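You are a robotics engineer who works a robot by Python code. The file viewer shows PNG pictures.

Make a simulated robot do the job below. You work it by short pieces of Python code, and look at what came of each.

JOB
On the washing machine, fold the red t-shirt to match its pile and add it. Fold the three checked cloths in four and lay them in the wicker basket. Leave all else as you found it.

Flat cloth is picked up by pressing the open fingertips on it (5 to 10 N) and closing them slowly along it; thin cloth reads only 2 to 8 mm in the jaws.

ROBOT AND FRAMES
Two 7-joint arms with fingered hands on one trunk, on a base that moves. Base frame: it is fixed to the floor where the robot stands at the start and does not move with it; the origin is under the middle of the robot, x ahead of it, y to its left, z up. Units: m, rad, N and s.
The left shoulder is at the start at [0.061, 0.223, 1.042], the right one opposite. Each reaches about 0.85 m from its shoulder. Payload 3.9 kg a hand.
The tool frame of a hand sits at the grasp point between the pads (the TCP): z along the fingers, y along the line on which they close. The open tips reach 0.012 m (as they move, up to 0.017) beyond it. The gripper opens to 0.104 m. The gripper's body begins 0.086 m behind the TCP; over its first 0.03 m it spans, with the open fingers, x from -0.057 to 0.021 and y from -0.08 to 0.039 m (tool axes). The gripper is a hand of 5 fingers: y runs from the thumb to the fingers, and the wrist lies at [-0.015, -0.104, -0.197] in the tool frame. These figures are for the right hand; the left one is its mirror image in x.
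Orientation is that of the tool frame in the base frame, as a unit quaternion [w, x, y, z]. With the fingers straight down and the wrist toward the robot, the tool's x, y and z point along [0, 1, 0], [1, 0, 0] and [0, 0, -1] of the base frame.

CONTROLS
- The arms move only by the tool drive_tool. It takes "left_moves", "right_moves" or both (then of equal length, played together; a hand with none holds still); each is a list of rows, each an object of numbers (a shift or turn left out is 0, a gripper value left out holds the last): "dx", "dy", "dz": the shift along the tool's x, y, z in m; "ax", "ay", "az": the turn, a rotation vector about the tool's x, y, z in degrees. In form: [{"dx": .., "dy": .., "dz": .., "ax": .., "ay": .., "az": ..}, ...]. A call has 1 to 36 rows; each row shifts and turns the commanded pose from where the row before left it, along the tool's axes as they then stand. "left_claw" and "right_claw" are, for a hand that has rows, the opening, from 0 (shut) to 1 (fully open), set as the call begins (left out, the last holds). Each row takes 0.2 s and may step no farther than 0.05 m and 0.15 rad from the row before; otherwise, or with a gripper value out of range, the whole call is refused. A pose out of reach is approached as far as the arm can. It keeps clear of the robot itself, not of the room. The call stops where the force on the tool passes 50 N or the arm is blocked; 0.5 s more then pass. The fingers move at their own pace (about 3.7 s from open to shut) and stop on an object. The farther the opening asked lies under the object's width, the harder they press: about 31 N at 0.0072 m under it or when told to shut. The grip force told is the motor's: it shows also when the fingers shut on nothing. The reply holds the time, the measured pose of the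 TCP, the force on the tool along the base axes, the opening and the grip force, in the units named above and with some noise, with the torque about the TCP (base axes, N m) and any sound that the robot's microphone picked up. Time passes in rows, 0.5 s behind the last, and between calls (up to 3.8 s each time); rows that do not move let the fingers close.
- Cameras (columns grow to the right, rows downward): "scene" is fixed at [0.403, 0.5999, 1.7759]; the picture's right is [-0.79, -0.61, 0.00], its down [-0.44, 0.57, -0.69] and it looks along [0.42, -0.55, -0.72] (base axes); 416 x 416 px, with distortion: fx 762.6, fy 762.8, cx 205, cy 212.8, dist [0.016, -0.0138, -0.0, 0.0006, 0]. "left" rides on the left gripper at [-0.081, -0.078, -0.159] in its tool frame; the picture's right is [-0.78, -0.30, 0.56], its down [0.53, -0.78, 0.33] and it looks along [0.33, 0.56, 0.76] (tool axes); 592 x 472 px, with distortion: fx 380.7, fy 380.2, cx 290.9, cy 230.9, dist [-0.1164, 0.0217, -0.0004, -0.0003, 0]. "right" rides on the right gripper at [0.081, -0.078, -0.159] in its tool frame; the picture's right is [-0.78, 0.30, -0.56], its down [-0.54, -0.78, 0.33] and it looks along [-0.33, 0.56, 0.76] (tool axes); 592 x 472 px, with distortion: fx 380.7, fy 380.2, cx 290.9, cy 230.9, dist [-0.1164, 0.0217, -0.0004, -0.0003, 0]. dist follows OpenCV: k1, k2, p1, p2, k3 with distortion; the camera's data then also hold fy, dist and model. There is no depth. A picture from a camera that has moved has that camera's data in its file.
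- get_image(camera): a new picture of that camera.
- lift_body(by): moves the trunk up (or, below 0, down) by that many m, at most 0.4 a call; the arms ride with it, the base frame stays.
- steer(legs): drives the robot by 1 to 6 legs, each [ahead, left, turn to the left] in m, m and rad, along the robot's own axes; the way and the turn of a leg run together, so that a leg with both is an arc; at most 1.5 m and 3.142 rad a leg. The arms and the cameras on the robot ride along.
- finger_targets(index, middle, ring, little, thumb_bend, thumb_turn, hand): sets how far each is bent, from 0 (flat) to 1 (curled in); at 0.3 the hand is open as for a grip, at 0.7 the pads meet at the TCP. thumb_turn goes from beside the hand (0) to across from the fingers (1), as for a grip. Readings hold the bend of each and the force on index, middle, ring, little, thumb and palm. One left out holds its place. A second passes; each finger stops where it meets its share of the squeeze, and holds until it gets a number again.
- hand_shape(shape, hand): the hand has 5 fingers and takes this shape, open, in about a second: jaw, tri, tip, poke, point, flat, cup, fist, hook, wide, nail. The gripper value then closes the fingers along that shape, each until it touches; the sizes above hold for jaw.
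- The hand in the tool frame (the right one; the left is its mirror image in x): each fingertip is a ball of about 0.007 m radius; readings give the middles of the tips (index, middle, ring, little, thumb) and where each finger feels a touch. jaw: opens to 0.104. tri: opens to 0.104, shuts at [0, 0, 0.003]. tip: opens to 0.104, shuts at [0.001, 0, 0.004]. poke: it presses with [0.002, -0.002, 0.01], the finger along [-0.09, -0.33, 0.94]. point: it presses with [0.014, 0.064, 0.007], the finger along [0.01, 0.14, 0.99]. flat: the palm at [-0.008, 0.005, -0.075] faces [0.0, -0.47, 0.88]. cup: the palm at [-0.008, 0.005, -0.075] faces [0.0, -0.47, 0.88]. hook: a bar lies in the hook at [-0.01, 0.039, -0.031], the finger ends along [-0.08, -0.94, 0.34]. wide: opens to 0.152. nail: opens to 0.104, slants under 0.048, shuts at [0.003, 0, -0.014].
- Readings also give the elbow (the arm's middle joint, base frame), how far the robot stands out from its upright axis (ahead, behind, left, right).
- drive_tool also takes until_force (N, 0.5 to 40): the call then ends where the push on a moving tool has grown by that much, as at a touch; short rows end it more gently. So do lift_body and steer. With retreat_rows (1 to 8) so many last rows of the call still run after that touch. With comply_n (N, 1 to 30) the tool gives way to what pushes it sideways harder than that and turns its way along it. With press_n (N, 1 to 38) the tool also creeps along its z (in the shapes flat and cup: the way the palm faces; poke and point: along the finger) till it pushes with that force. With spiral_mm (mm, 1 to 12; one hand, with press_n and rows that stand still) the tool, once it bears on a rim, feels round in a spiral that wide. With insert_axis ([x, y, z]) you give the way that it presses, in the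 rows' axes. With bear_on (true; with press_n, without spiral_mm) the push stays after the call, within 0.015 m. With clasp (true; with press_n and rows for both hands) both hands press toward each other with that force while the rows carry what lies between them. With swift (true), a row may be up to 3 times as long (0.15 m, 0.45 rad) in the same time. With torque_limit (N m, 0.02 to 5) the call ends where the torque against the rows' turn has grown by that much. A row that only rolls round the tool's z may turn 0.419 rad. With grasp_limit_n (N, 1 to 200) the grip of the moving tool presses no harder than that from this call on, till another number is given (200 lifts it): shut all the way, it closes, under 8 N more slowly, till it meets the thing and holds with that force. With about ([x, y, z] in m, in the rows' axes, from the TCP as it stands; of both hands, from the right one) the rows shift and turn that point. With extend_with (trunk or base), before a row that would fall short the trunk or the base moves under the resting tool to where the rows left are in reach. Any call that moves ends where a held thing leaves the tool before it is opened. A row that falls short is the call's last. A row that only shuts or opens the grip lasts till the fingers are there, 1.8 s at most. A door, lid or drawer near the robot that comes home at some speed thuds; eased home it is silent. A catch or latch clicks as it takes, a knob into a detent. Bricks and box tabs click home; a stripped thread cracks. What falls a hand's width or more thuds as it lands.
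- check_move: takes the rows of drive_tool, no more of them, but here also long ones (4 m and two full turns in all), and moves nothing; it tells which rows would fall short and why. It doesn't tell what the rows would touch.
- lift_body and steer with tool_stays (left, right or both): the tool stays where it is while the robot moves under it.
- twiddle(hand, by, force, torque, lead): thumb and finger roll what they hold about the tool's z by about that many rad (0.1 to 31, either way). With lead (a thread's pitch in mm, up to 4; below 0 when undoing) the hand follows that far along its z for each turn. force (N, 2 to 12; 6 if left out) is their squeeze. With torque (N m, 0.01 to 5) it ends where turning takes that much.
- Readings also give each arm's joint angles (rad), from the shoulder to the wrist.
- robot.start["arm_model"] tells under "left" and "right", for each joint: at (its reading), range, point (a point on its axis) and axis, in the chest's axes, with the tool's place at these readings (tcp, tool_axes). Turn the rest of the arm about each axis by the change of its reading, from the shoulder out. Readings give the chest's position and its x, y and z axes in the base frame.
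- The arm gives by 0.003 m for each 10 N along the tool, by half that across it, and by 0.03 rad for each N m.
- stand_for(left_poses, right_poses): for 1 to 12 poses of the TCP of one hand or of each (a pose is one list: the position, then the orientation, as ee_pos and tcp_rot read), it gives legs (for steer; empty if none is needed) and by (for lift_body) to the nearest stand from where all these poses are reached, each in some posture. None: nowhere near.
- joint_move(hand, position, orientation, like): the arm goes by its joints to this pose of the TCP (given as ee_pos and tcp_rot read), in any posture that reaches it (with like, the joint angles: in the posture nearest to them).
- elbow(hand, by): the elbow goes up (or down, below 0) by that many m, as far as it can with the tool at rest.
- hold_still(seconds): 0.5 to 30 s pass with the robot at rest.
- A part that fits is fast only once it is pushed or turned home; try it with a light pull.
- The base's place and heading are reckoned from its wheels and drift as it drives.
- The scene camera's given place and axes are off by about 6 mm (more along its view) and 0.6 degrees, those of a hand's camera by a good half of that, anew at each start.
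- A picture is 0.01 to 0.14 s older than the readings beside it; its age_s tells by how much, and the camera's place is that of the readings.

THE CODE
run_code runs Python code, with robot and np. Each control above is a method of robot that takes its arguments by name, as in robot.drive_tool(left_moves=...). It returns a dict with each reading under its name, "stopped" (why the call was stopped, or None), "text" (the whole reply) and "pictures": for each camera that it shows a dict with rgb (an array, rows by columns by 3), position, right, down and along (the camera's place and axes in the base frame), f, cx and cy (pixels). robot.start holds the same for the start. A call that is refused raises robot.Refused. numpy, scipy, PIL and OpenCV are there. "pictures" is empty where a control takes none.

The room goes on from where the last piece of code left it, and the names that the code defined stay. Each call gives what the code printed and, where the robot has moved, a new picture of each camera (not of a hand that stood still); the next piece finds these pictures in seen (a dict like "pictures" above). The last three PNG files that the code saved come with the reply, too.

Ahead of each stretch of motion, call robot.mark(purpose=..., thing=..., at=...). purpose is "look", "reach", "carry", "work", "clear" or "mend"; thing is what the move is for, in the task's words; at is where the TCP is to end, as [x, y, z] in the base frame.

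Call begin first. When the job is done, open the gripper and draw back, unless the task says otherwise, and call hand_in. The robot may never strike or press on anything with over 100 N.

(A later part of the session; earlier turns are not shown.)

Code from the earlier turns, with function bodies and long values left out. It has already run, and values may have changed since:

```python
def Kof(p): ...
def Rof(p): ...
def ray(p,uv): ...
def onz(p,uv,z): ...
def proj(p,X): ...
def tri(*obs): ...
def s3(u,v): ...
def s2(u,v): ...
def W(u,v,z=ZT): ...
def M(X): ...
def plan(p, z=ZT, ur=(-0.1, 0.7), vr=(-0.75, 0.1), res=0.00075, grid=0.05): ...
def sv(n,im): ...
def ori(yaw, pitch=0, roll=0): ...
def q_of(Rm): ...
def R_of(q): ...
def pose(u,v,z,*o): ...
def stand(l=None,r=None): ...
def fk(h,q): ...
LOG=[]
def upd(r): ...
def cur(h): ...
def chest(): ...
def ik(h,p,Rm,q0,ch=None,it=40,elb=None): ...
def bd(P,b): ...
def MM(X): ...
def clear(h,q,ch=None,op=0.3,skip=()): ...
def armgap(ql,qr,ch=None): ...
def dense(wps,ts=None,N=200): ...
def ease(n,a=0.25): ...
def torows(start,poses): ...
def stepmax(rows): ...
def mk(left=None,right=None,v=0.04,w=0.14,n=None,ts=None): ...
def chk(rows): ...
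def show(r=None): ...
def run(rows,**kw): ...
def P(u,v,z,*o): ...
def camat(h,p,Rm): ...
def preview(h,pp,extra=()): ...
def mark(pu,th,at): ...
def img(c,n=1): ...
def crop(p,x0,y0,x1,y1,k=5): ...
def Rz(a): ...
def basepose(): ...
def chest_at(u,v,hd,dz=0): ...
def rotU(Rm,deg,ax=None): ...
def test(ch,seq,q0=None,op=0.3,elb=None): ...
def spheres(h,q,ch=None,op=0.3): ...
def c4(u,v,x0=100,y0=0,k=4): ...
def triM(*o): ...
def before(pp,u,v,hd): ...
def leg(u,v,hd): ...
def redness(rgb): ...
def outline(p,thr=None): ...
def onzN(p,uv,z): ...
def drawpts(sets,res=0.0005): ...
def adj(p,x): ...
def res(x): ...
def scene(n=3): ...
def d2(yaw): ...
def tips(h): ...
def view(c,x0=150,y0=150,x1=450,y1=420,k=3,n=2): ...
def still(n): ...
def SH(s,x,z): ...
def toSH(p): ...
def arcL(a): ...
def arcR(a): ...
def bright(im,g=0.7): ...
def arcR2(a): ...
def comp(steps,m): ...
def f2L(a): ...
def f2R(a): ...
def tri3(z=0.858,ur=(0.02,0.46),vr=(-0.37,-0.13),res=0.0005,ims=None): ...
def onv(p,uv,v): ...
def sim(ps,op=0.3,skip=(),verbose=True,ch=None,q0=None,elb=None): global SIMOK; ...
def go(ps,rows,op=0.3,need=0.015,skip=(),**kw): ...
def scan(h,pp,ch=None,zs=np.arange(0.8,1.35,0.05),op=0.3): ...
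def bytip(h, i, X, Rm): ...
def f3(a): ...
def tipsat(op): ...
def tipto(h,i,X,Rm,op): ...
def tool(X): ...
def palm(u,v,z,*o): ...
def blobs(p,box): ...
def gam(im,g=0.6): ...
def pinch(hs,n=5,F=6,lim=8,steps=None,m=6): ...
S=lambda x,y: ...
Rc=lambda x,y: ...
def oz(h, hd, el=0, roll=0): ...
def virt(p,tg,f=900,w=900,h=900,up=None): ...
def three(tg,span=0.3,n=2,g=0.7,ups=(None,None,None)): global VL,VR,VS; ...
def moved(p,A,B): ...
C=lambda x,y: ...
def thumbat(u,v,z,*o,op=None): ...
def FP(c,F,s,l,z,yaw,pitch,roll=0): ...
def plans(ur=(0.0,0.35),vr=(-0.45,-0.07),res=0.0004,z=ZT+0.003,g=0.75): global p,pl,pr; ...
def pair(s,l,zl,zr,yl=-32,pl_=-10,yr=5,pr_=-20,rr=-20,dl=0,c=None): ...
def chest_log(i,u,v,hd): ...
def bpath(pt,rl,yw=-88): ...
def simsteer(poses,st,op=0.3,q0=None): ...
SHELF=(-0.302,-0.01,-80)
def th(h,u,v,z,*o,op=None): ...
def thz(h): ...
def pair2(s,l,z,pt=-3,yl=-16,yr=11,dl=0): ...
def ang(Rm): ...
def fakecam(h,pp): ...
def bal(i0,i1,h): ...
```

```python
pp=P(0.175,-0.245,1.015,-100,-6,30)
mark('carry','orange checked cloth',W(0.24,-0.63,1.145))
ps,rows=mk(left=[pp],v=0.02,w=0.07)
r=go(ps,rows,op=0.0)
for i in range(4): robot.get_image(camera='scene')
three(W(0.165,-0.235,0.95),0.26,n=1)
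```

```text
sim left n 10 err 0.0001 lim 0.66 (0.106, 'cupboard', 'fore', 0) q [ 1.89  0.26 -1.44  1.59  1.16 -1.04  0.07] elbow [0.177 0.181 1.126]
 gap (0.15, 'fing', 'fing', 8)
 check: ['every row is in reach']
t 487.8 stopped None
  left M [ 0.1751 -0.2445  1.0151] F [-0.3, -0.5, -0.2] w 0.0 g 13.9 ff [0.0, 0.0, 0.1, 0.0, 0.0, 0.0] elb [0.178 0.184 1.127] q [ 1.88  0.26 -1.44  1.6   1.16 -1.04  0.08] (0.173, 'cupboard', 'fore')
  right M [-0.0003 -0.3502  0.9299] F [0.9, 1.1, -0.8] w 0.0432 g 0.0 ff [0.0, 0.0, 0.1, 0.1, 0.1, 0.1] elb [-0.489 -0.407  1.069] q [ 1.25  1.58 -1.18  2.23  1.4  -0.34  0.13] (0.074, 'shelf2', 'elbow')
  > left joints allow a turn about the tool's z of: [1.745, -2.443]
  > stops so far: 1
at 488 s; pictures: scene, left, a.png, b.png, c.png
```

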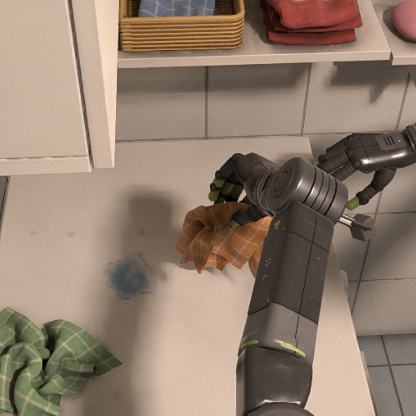

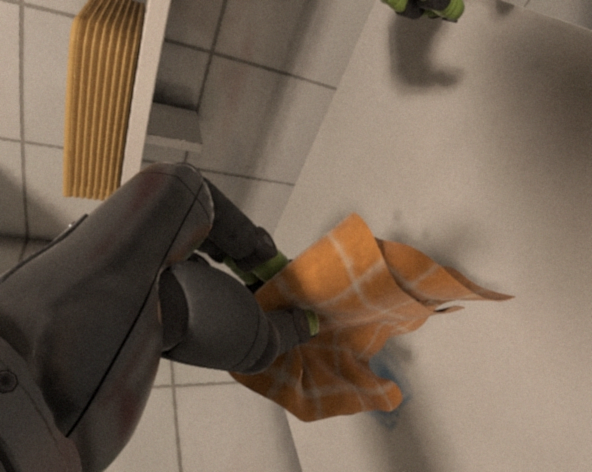

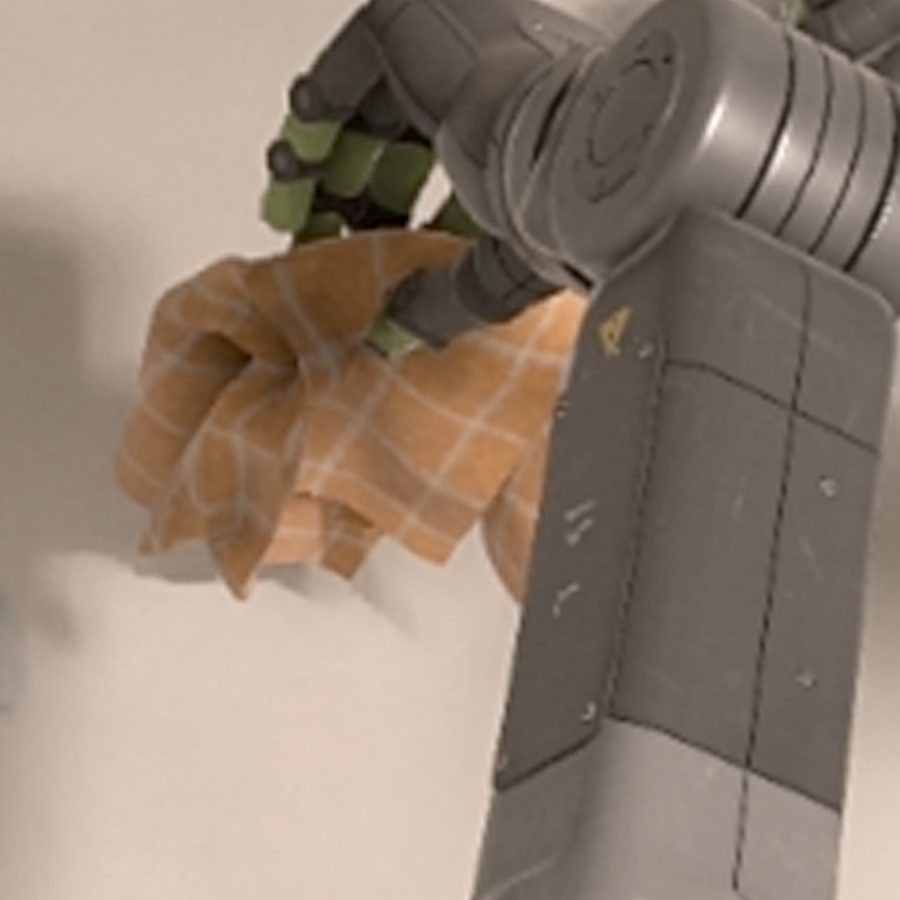

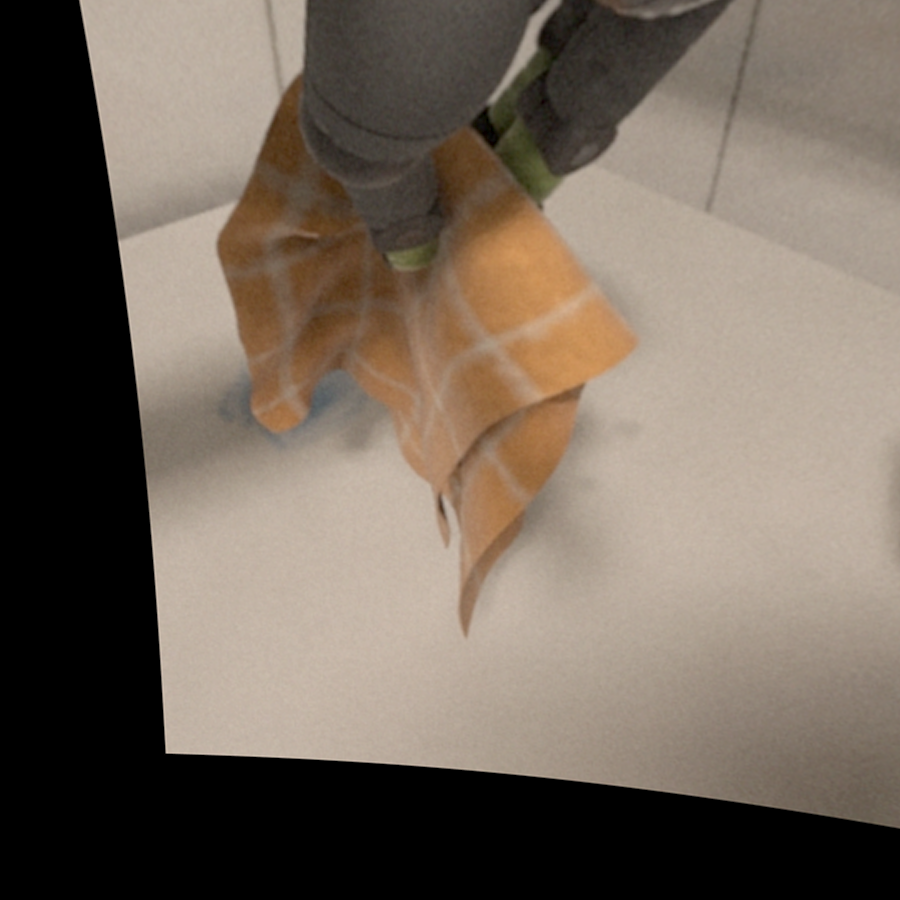

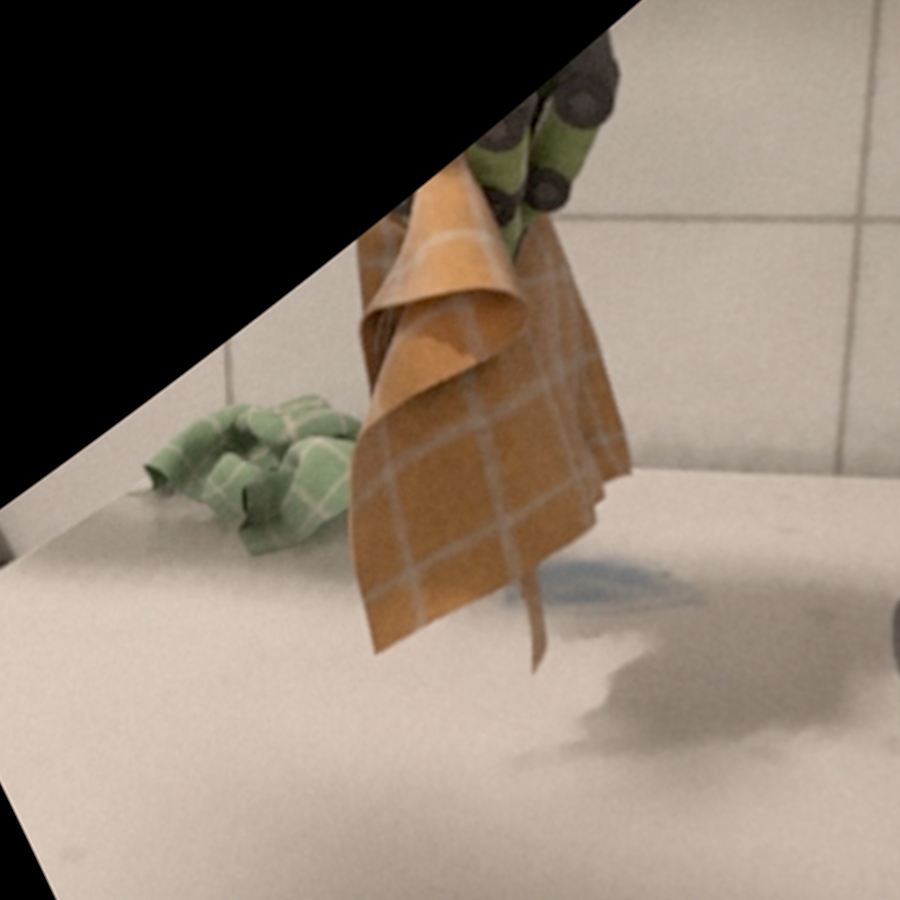

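```python
L=[P(0.182,-0.29,0.975,-96,-8,20),P(0.188,-0.355,0.92,-92,-11,13),P(0.19,-0.415,0.874,-90,-13,8)]
mark('work','orange checked cloth',L[-1][0])
ps,rows=mk(left=L,v=0.016,w=0.06)
r=go(ps,rows,op=0.0)
plans(ur=(0.04,0.36),vr=(-0.56,-0.20),res=0.0004)
```

```text
sim left n 18 err 0.0167 lim 0.02 (0.056, 'machine', 'thumbbase', 17) q [ 1.61 -0.38 -1.3   0.32  1.5  -0.72 -0.5 ] elbow [0.06  0.012 1.046]
 gap (0.058, 'cam', 'fing', 16)
 check: ['every row is in reach']
t 492.8 stopped None
  left M [ 0.1899 -0.4162  0.8743] F [-0.2, -0.1, 0.1] w 0.0 g 14.5 ff [0.1, 0.1, 0.0, 0.0, 0.0, 0.1] elb [0.065 0.016 1.045] q [ 1.63 -0.37 -1.37  0.4   1.51 -0.71 -0.43] (0.059, 'machine', 'thumbbase')
  right M [-0.0003 -0.3503  0.9299] F [0.9, 1.1, -0.8] w 0.0432 g 0.1 ff [0.0, 0.0, 0.0, 0.0, 0.1, 0.0] elb [-0.488 -0.408  1.068] q [ 1.26  1.58 -1.18  2.23  1.41 -0.35  0.13] (0.073, 'shelf2', 'elbow')
  > left joints allow a turn about the tool's z of: [0.0, 0.0]
  > stops so far: 1
at 493 s; pictures: scene, left, a.png, b.png, c.png
```

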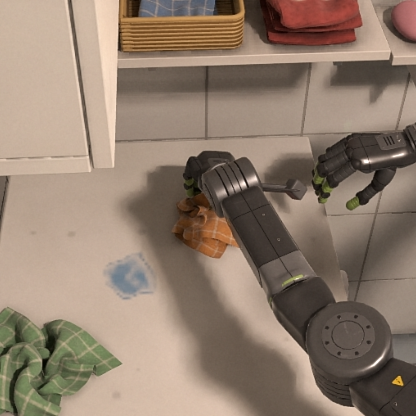

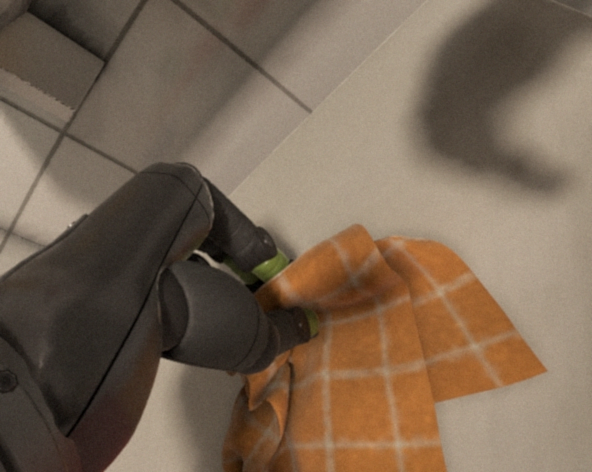

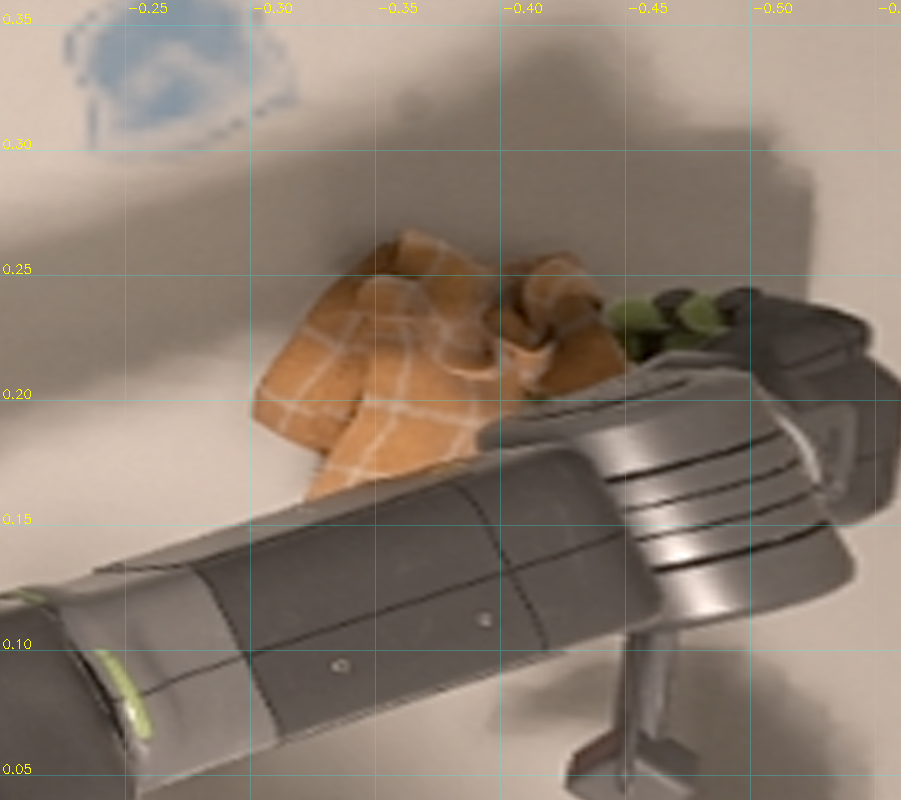

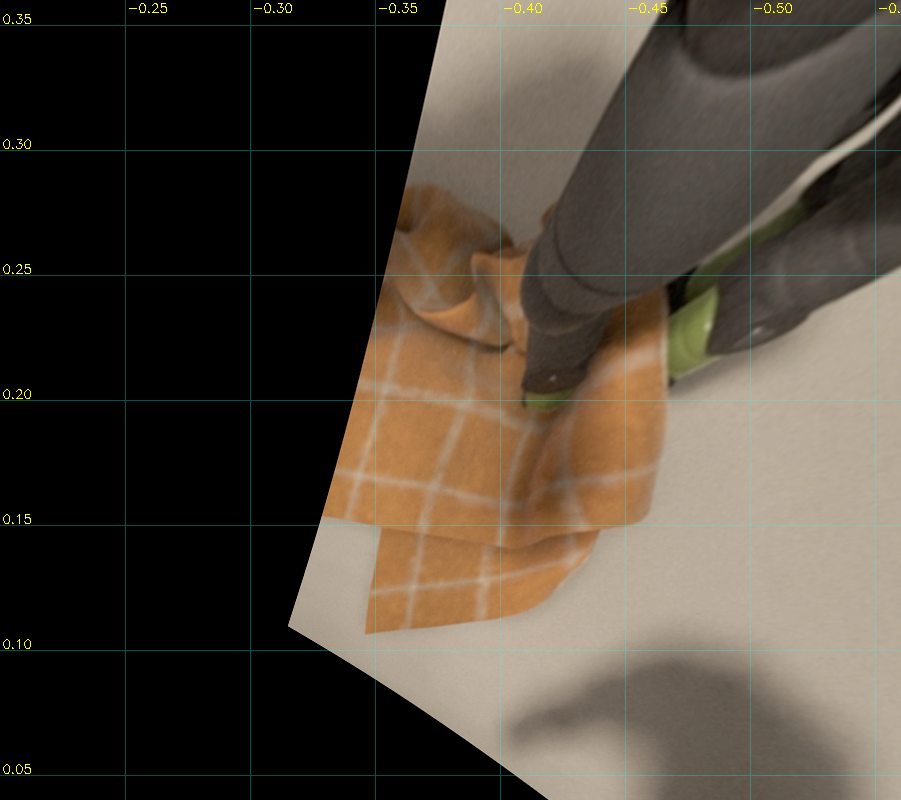

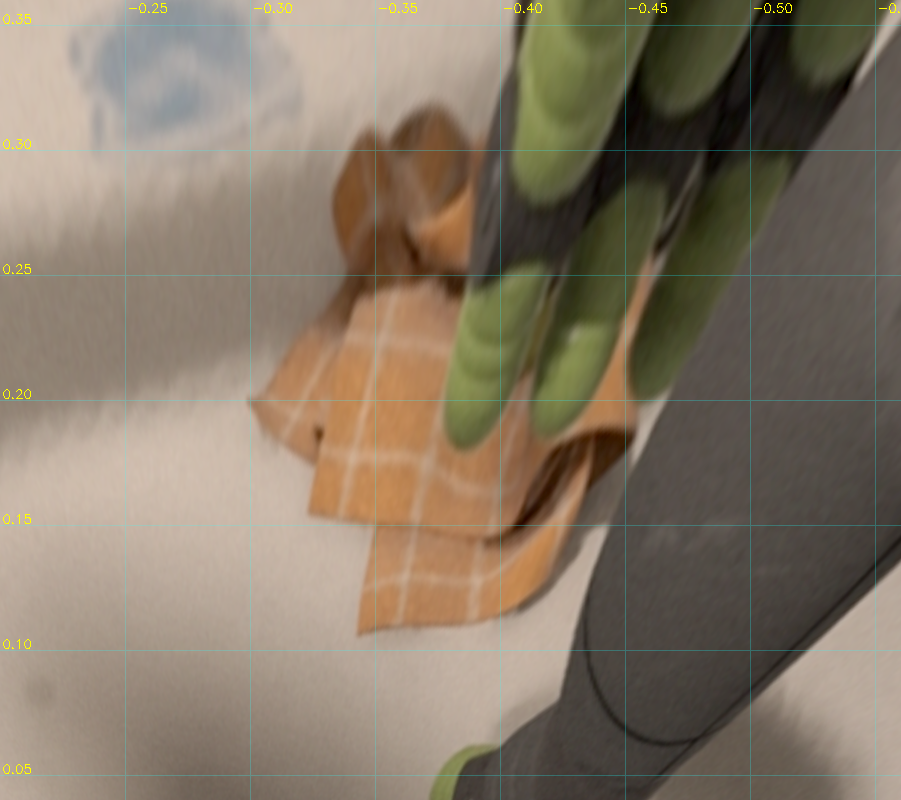

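```python
for i in (68,69,70,72): print(i,np.round(LOG[i]['right_joint angles'],2),np.round(M(np.array(LOG[i]['right_elbow'])),3),np.round(LOG[i]['left_joint angles'],2))
Lp=P(0.26,-0.27,1.12,-55,-10,5)
for hd,el in[(15,0),(5,0),(-10,0),(5,-20),(15,-20)]:
    Rp=(W(0.09,-0.29,1.02),oz('right',hd,el))
    print(hd,el,ang(Rp[1]))
    ps,rows=mk(left=[P(0.2,-0.38,0.96,-85,-12,8),Lp],right=[Rp],v=0.03,w=0.1)
    qs=sim(ps,0.3);chk(rows)
    test(chest(),[{'left':Lp,'right':(W(0.2,-0.275,1.025),oz('right',hd,el))}],q0=qs)
```

```text
68 [ 0.5   0.28  0.04  2.29  0.48 -1.44  0.02] [-0.326 -0.249  0.778] [ 1.98  0.36 -1.11  1.59  1.   -1.7   1.  ]
69 [ 0.37 -0.   -0.11  2.19  0.18 -0.73  1.55] [-0.301 -0.149  0.752] [ 2.31  0.07 -1.27  1.11  1.09 -1.79  1.07]
70 [ 0.63  0.1  -0.35  1.98 -0.03 -0.73  1.92] [-0.255 -0.219  0.786] [ 2.31  0.07 -1.27  1.11  1.09 -1.8   1.07]
72 [ 1.74  0.57 -0.88  1.82  0.81 -1.16  0.72] [-0.242 -0.398  1.086] [ 2.12  0.66 -1.32  1.96  1.2  -1.6   1.2 ]
15 0 [-75.   0.  90.]
 sim left n 23 err 0.0002 lim 0.03 (0.06, 'machine', 'thumbbase', 0) q [ 2.1   0.03 -1.45  0.93  1.36 -1.21  0.49] elbow [0.129 0.122 1.194]
 sim right n 23 err 0.0002 lim 0.08 (0.057, 'shelf2', 'elbow', 14) q [ 0.94  1.06 -0.96  2.42 -0.21 -1.11  2.92] elbow [-0.364 -0.422  0.951]
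 gap (0.056, 'cam', 'fing', 0)
 check: ['every row is in reach']
 l e0.000 (0.067, 'cupboard', 'palm') q[ 2.1  0.  -1.5  0.9  1.4 -1.2  0.5] el[0.13 0.12 1.19] | r e0.000 (0.11, 'machine', 'fore') q[ 1.1  0.7 -1.   2.1 -0.2 -1.1  2.8] el[-0.25 -0.39  0.92] | (0.087, 'tip', 'tip')
5 0 [-85.   0.  90.]
 sim left n 23 err 0.0002 lim 0.03 (0.06, 'machine', 'thumbbase', 0) q [ 2.1   0.03 -1.45  0.93  1.36 -1.21  0.49] elbow [0.129 0.122 1.194]
 sim right n 23 err 0.0002 lim 0.06 (0.054, 'shelf2', 'elbow', 14) q [ 1.03  0.93 -1.08  2.44 -0.29 -1.43  2.9 ] elbow [-0.321 -0.416  0.94 ]
 gap (0.056, 'cam', 'fing', 0)
 check: ['every row is in reach']
 l e0.000 (0.067, 'cupboard', 'palm') q[ 2.1  0.  -1.5  0.9  1.4 -1.2  0.5] el[0.13 0.12 1.19] | r e0.000 (0.105, 'machine', 'fore') q[ 1.2  0.6 -1.1  2.1 -0.3 -1.4  2.8] el[-0.22 -0.38  0.93] | (0.086, 'tip', 'tip')
-10 0 [-100.    0.   90.]
 sim left n 25 err 0.0002 lim 0.03 (0.06, 'machine', 'thumbbase', 0) q [ 2.1   0.03 -1.45  0.93  1.36 -1.21  0.49] elbow [0.129 0.122 1.194]
 sim right n 25 err 0.0002 lim 0.04 (0.053, 'shelf2', 'elbow', 13) q [ 1.07  0.69 -1.15  2.39 -0.45 -1.83  2.8 ] elbow [-0.252 -0.39   0.914]
 gap (0.056, 'cam', 'fing', 0)
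 check: ['every row is in reach']
 l e0.000 (0.067, 'cupboard', 'palm') q[ 2.1  0.  -1.5  0.9  1.4 -1.2  0.5] el[0.13 0.12 1.19] | r e0.000 (0.089, 'machine', 'fore') q[ 1.2  0.4 -1.2  2.  -0.4 -1.7  2.8] el[-0.17 -0.35  0.92] | (0.083, 'tip', 'tip')
5 -20 [-85.   0.  70.]
 sim left n 22 err 0.0001 lim 0.03 (0.06, 'machine', 'thumbbase', 0) q [ 2.1   0.03 -1.45  0.93  1.36 -1.21  0.49] elbow [0.129 0.122 1.194]
 sim right n 22 err 0.0002 lim 0.04 (0.048, 'shelf2', 'elbow', 14) q [ 1.23  0.89 -1.    2.44  0.2  -1.64  2.59] elbow [-0.289 -0.424  0.972]
 gap (0.056, 'cam', 'fing', 0)
 check: ['every row is in reach']
 l e0.000 (0.067, 'cupboard', 'palm') q[ 2.1  0.  -1.5  0.9  1.4 -1.2  0.5] el[0.13 0.12 1.19] | r e0.000 (0.102, 'shelf2', 'elbow') q[ 1.3  0.6 -1.1  2.1  0.1 -1.6  2.5] el[-0.2  -0.39  0.97] | (0.068, 'cam', 'cam')
15 -20 [-75.  -0.  70.]
 sim left n 20 err 0.0002 lim 0.03 (0.061, 'machine', 'thumbbase', 0) q [ 2.1   0.03 -1.45  0.93  1.36 -1.21  0.49] elbow [0.129 0.122 1.194]
 sim right n 20 err 0.0002 lim 0.08 (0.048, 'shelf2', 'elbow', 14) q [ 1.2   1.04 -0.97  2.43  0.32 -1.33  2.54] elbow [-0.337 -0.433  0.988]
 gap (0.056, 'cam', 'fing', 0)
 check: ['every row is in reach']
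 l e0.000 (0.067, 'cupboard', 'palm') q[ 2.1  0.  -1.5  0.9  1.4 -1.2  0.5] el[0.13 0.12 1.19] | r e0.000 (0.085, 'shelf2', 'elbow') q[ 1.3  0.7 -1.   2.1  0.3 -1.3  2.4] el[-0.23 -0.41  0.97] | (0.069, 'cam', 'cam')
at 493 s; pictures: scene
```

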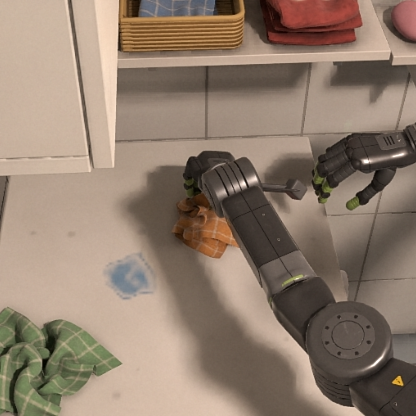

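```python
Lp=P(0.27,-0.26,1.095,-55,-10,3)
Rp=(W(0.105,-0.29,1.0),oz('right',14,-12))
mark('mend','orange checked cloth',Rp[0])
ps,rows=mk(left=[P(0.205,-0.37,0.965,-84,-12,7),Lp],right=[P(0.045,-0.335,0.965,-30,-18,35),Rp],v=0.03,w=0.11)
r=go(ps,rows,op=0.35,right_claw=0.35)
for i in range(6): robot.get_image(camera='scene')
three(W(0.22,-0.265,1.02),0.26,n=1)
```

```text
sim left n 21 err 0.0001 lim 0.03 (0.06, 'machine', 'thumbbase', 0) q [ 2.05  0.1  -1.45  1.01  1.35 -1.17  0.52] elbow [0.145 0.139 1.179]
 sim right n 21 err 0.0001 lim 0.12 (0.05, 'shelf2', 'elbow', 13) q [ 0.99  0.98 -0.92  2.39  0.04 -1.23  2.64] elbow [-0.338 -0.42   0.945]
 gap (0.056, 'cam', 'fing', 0)
 check: ['every row is in reach']
t 498.1 stopped None
  left M [ 0.2714 -0.259   1.0941] F [0.2, 0.0, -0.3] w 0.0 g 14.3 ff [0.1, 0.0, 0.1, 0.0, 0.1, 0.1] elb [0.145 0.145 1.186] q [ 2.08  0.11 -1.5   1.02  1.4  -1.14  0.52] (0.067, 'cupboard', 'fore')
  right M [ 0.106  -0.29    0.9998] F [1.5, 0.8, -0.1] w 0.0367 g 0.0 ff [0.0, 0.0, 0.0, 0.1, 0.0, 0.1] elb [-0.338 -0.417  0.947] q [ 0.98  0.98 -0.91  2.4   0.04 -1.23  2.64] (0.083, 'shelf2', 'elbow')
  > left joints allow a turn about the tool's z of: [0.873, -1.047]
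  > right joints allow a turn about the tool's z of: [1.396, -1.571]
  > stops so far: 1
at 498 s; pictures: scene, right, left, a.png, b.png, c.png
```

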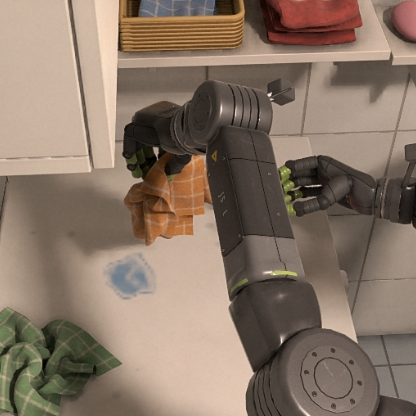

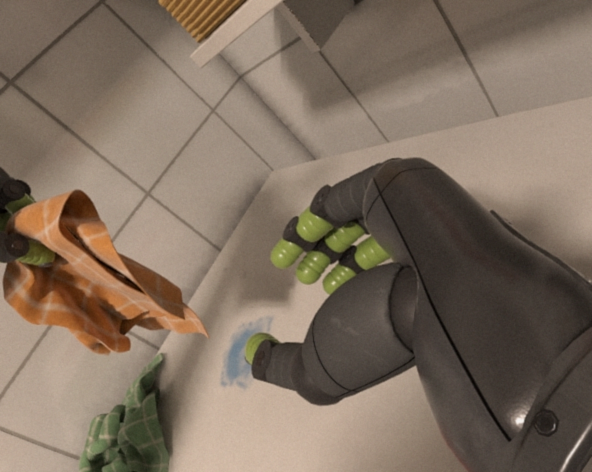

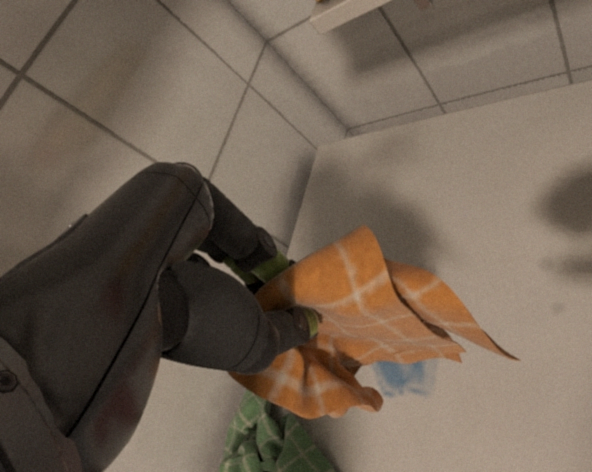

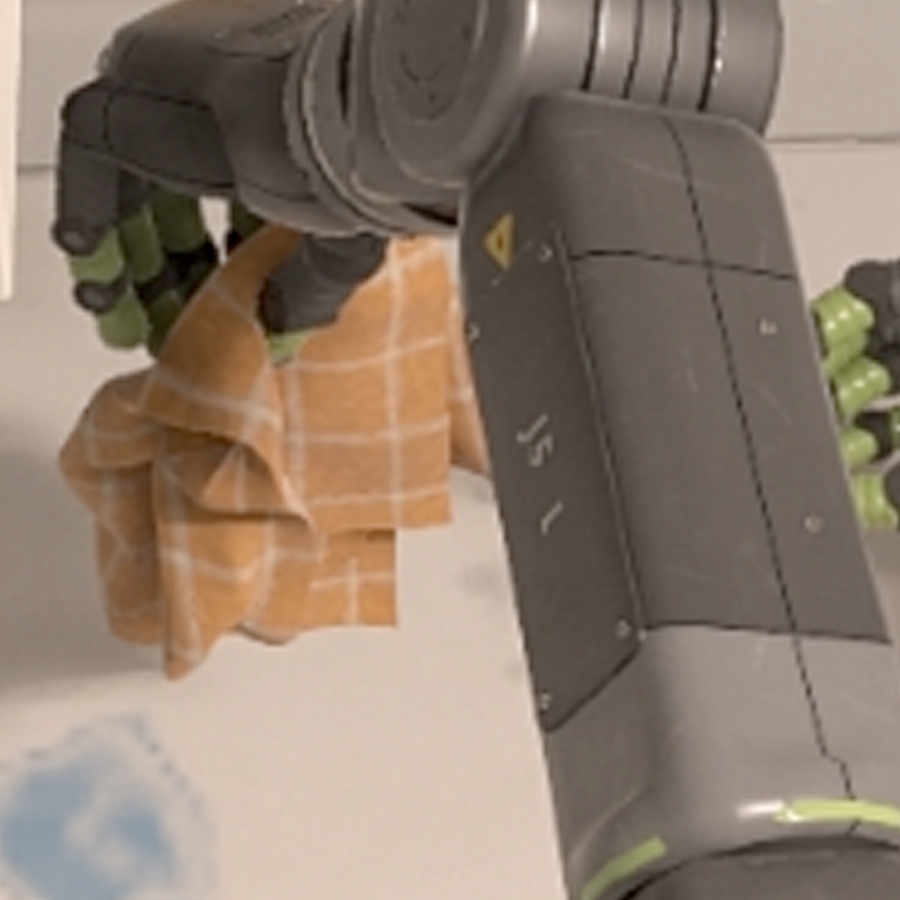

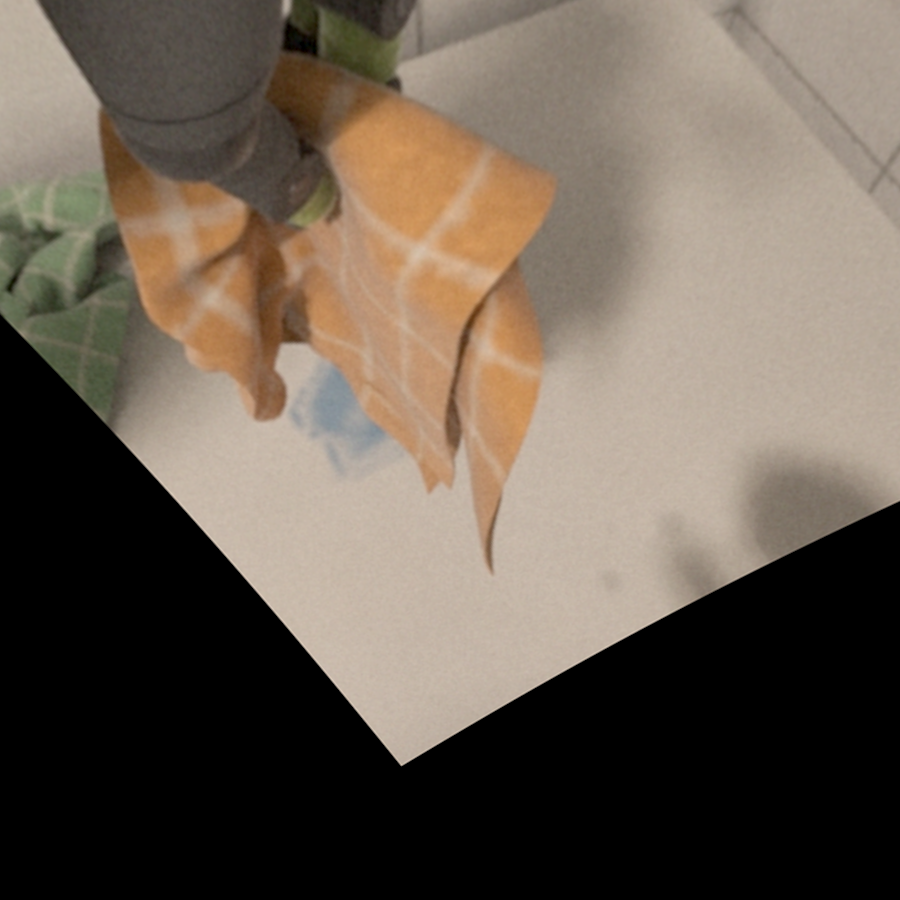

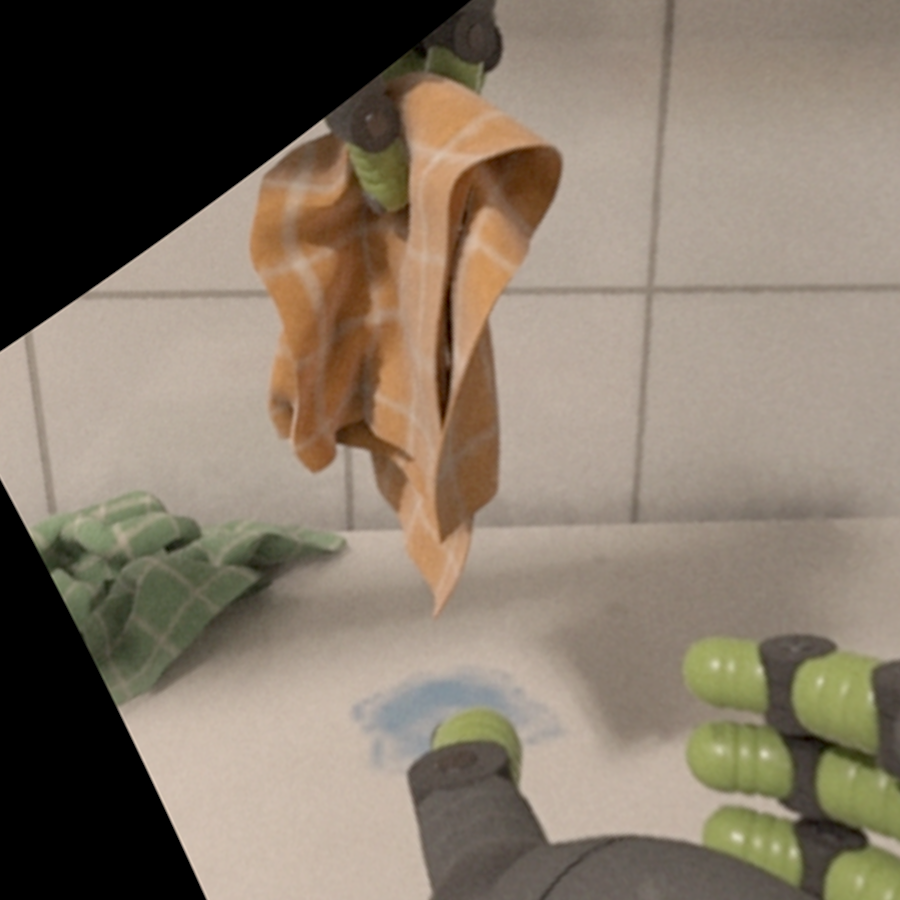

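```python
print('A',triM((VL,(492,573)),(VR,(440,540))))
print('A line L8 at edge',triM((VL,(541,376)),(VR,(521,268))))
print('B',triM((VS,(452,522)),(VL,(452,487))))
print('inner',triM((VS,(398,626)),(VL,(430,493)),(VR,(437,616))))
print(np.round(proj(VR,[W(0.2,-0.27,0.99)])))
three(W(0.2,-0.268,1.01),0.11,n=4)
```

```text
A (array([ 0.1849, -0.2607,  1.0077]), [0.0006, 0.0006])
A line L8 at edge (array([ 0.2067, -0.2819,  1.0739]), [0.0007, 0.0007])
B (array([ 0.2195, -0.2655,  0.9898]), [0.0001, 0.0001])
inner (array([ 0.2351, -0.2613,  0.9545]), [0.0032, 0.0029, 0.003])
[[472. 574.]]
at 498 s; pictures: a.png, b.png, c.png
```

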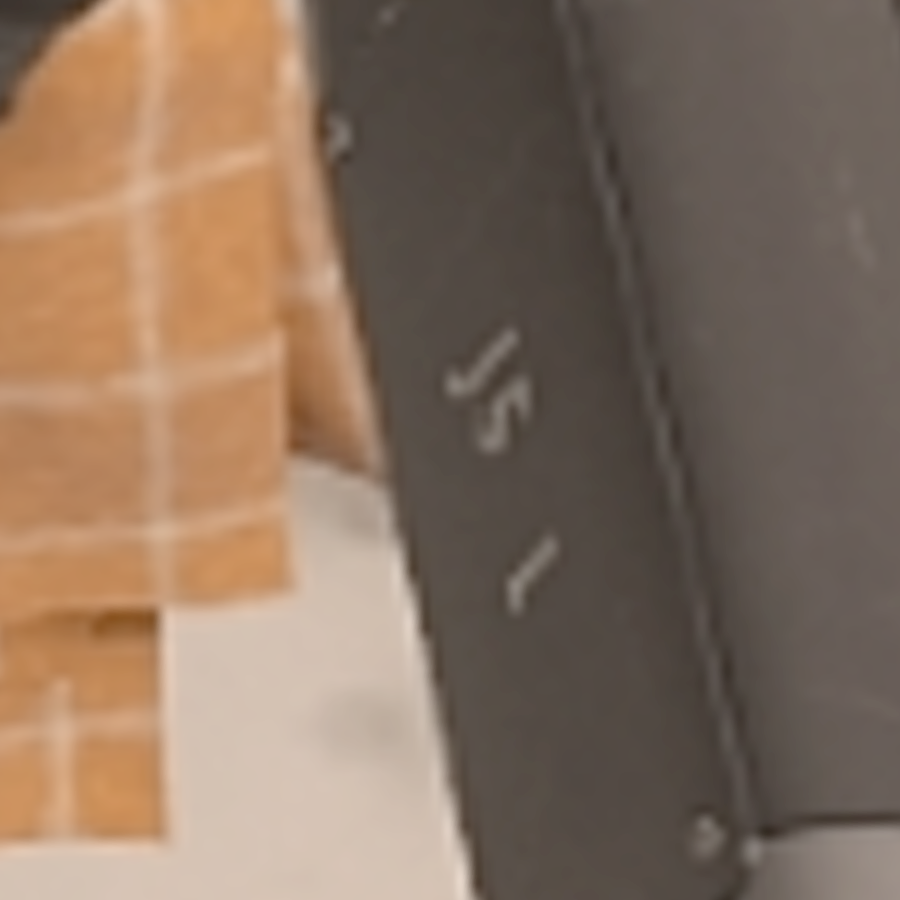

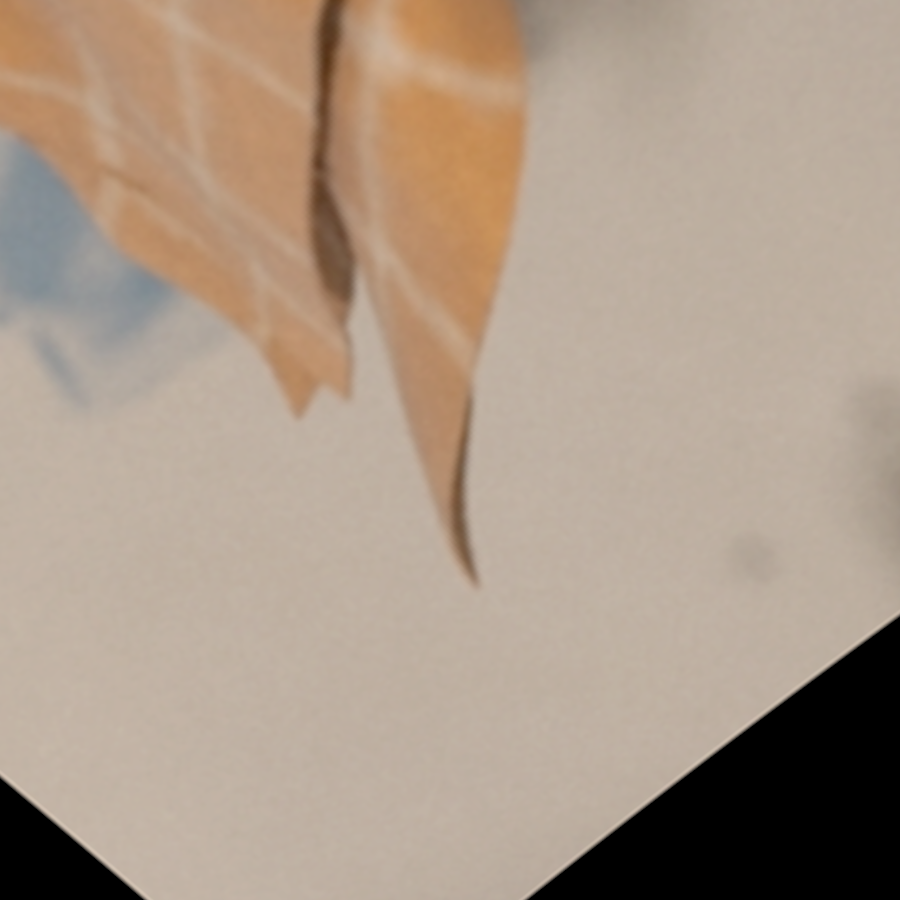

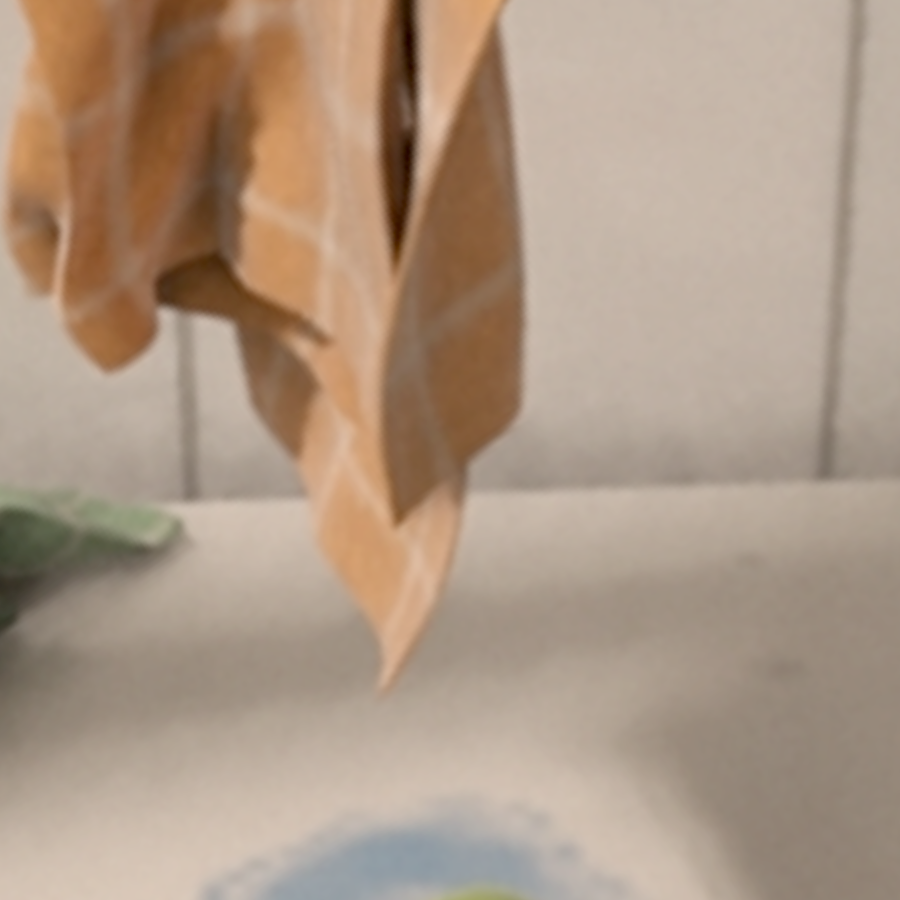

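```python
Rr=oz('right',6,-12)
R=[(W(0.16,-0.269,1.027),oz('right',8,-12)),(W(0.198,-0.2655,1.025),Rr)]
mark('reach','orange checked cloth',R[-1][0])
ps,rows=mk(right=R,v=0.016,w=0.08)
r=go(ps,rows,op=0.35)
three(W(0.2,-0.266,1.02),0.14,n=2)
print(tips('right'))
```

```text
sim right n 9 err 0.0002 lim 0.13 (0.086, 'shelf2', 'elbow', 0) q [ 1.18  0.57 -1.01  2.11 -0.06 -1.49  2.56] elbow [-0.206 -0.377  0.93 ]
 gap (0.074, 'tip', 'tip', 8)
 check: ['every row is in reach']
t 500.5 stopped None
  left M [ 0.2715 -0.2592  1.0945] F [0.3, -0.1, 0.0] w 0.0 g 13.6 ff [0.1, 0.1, 0.1, 0.0, 0.0, 0.1] elb [0.145 0.145 1.186] q [ 2.08  0.11 -1.5   1.02  1.4  -1.14  0.52] (0.068, 'cupboard', 'fore')
  right M [ 0.198  -0.2646  1.0251] F [1.3, 1.0, -0.2] w 0.0367 g 0.2 ff [0.0, 0.0, 0.0, 0.0, 0.1, 0.0] elb [-0.205 -0.377  0.935] q [ 1.19  0.58 -1.02  2.12 -0.05 -1.5   2.57] (0.124, 'shelf2', 'elbow')
  > right joints allow a turn about the tool's z of: [1.396, -3.665]
  > stops so far: 1
[[ 0.2053 -0.2885  1.03  ]
 [ 0.2021 -0.2896  1.0135]
 [ 0.1958 -0.2908  0.9984]
 [ 0.1802 -0.294   0.9867]
 [ 0.1983 -0.2382  1.0243]]
at 501 s; pictures: scene, right, a.png, b.png, c.png
```

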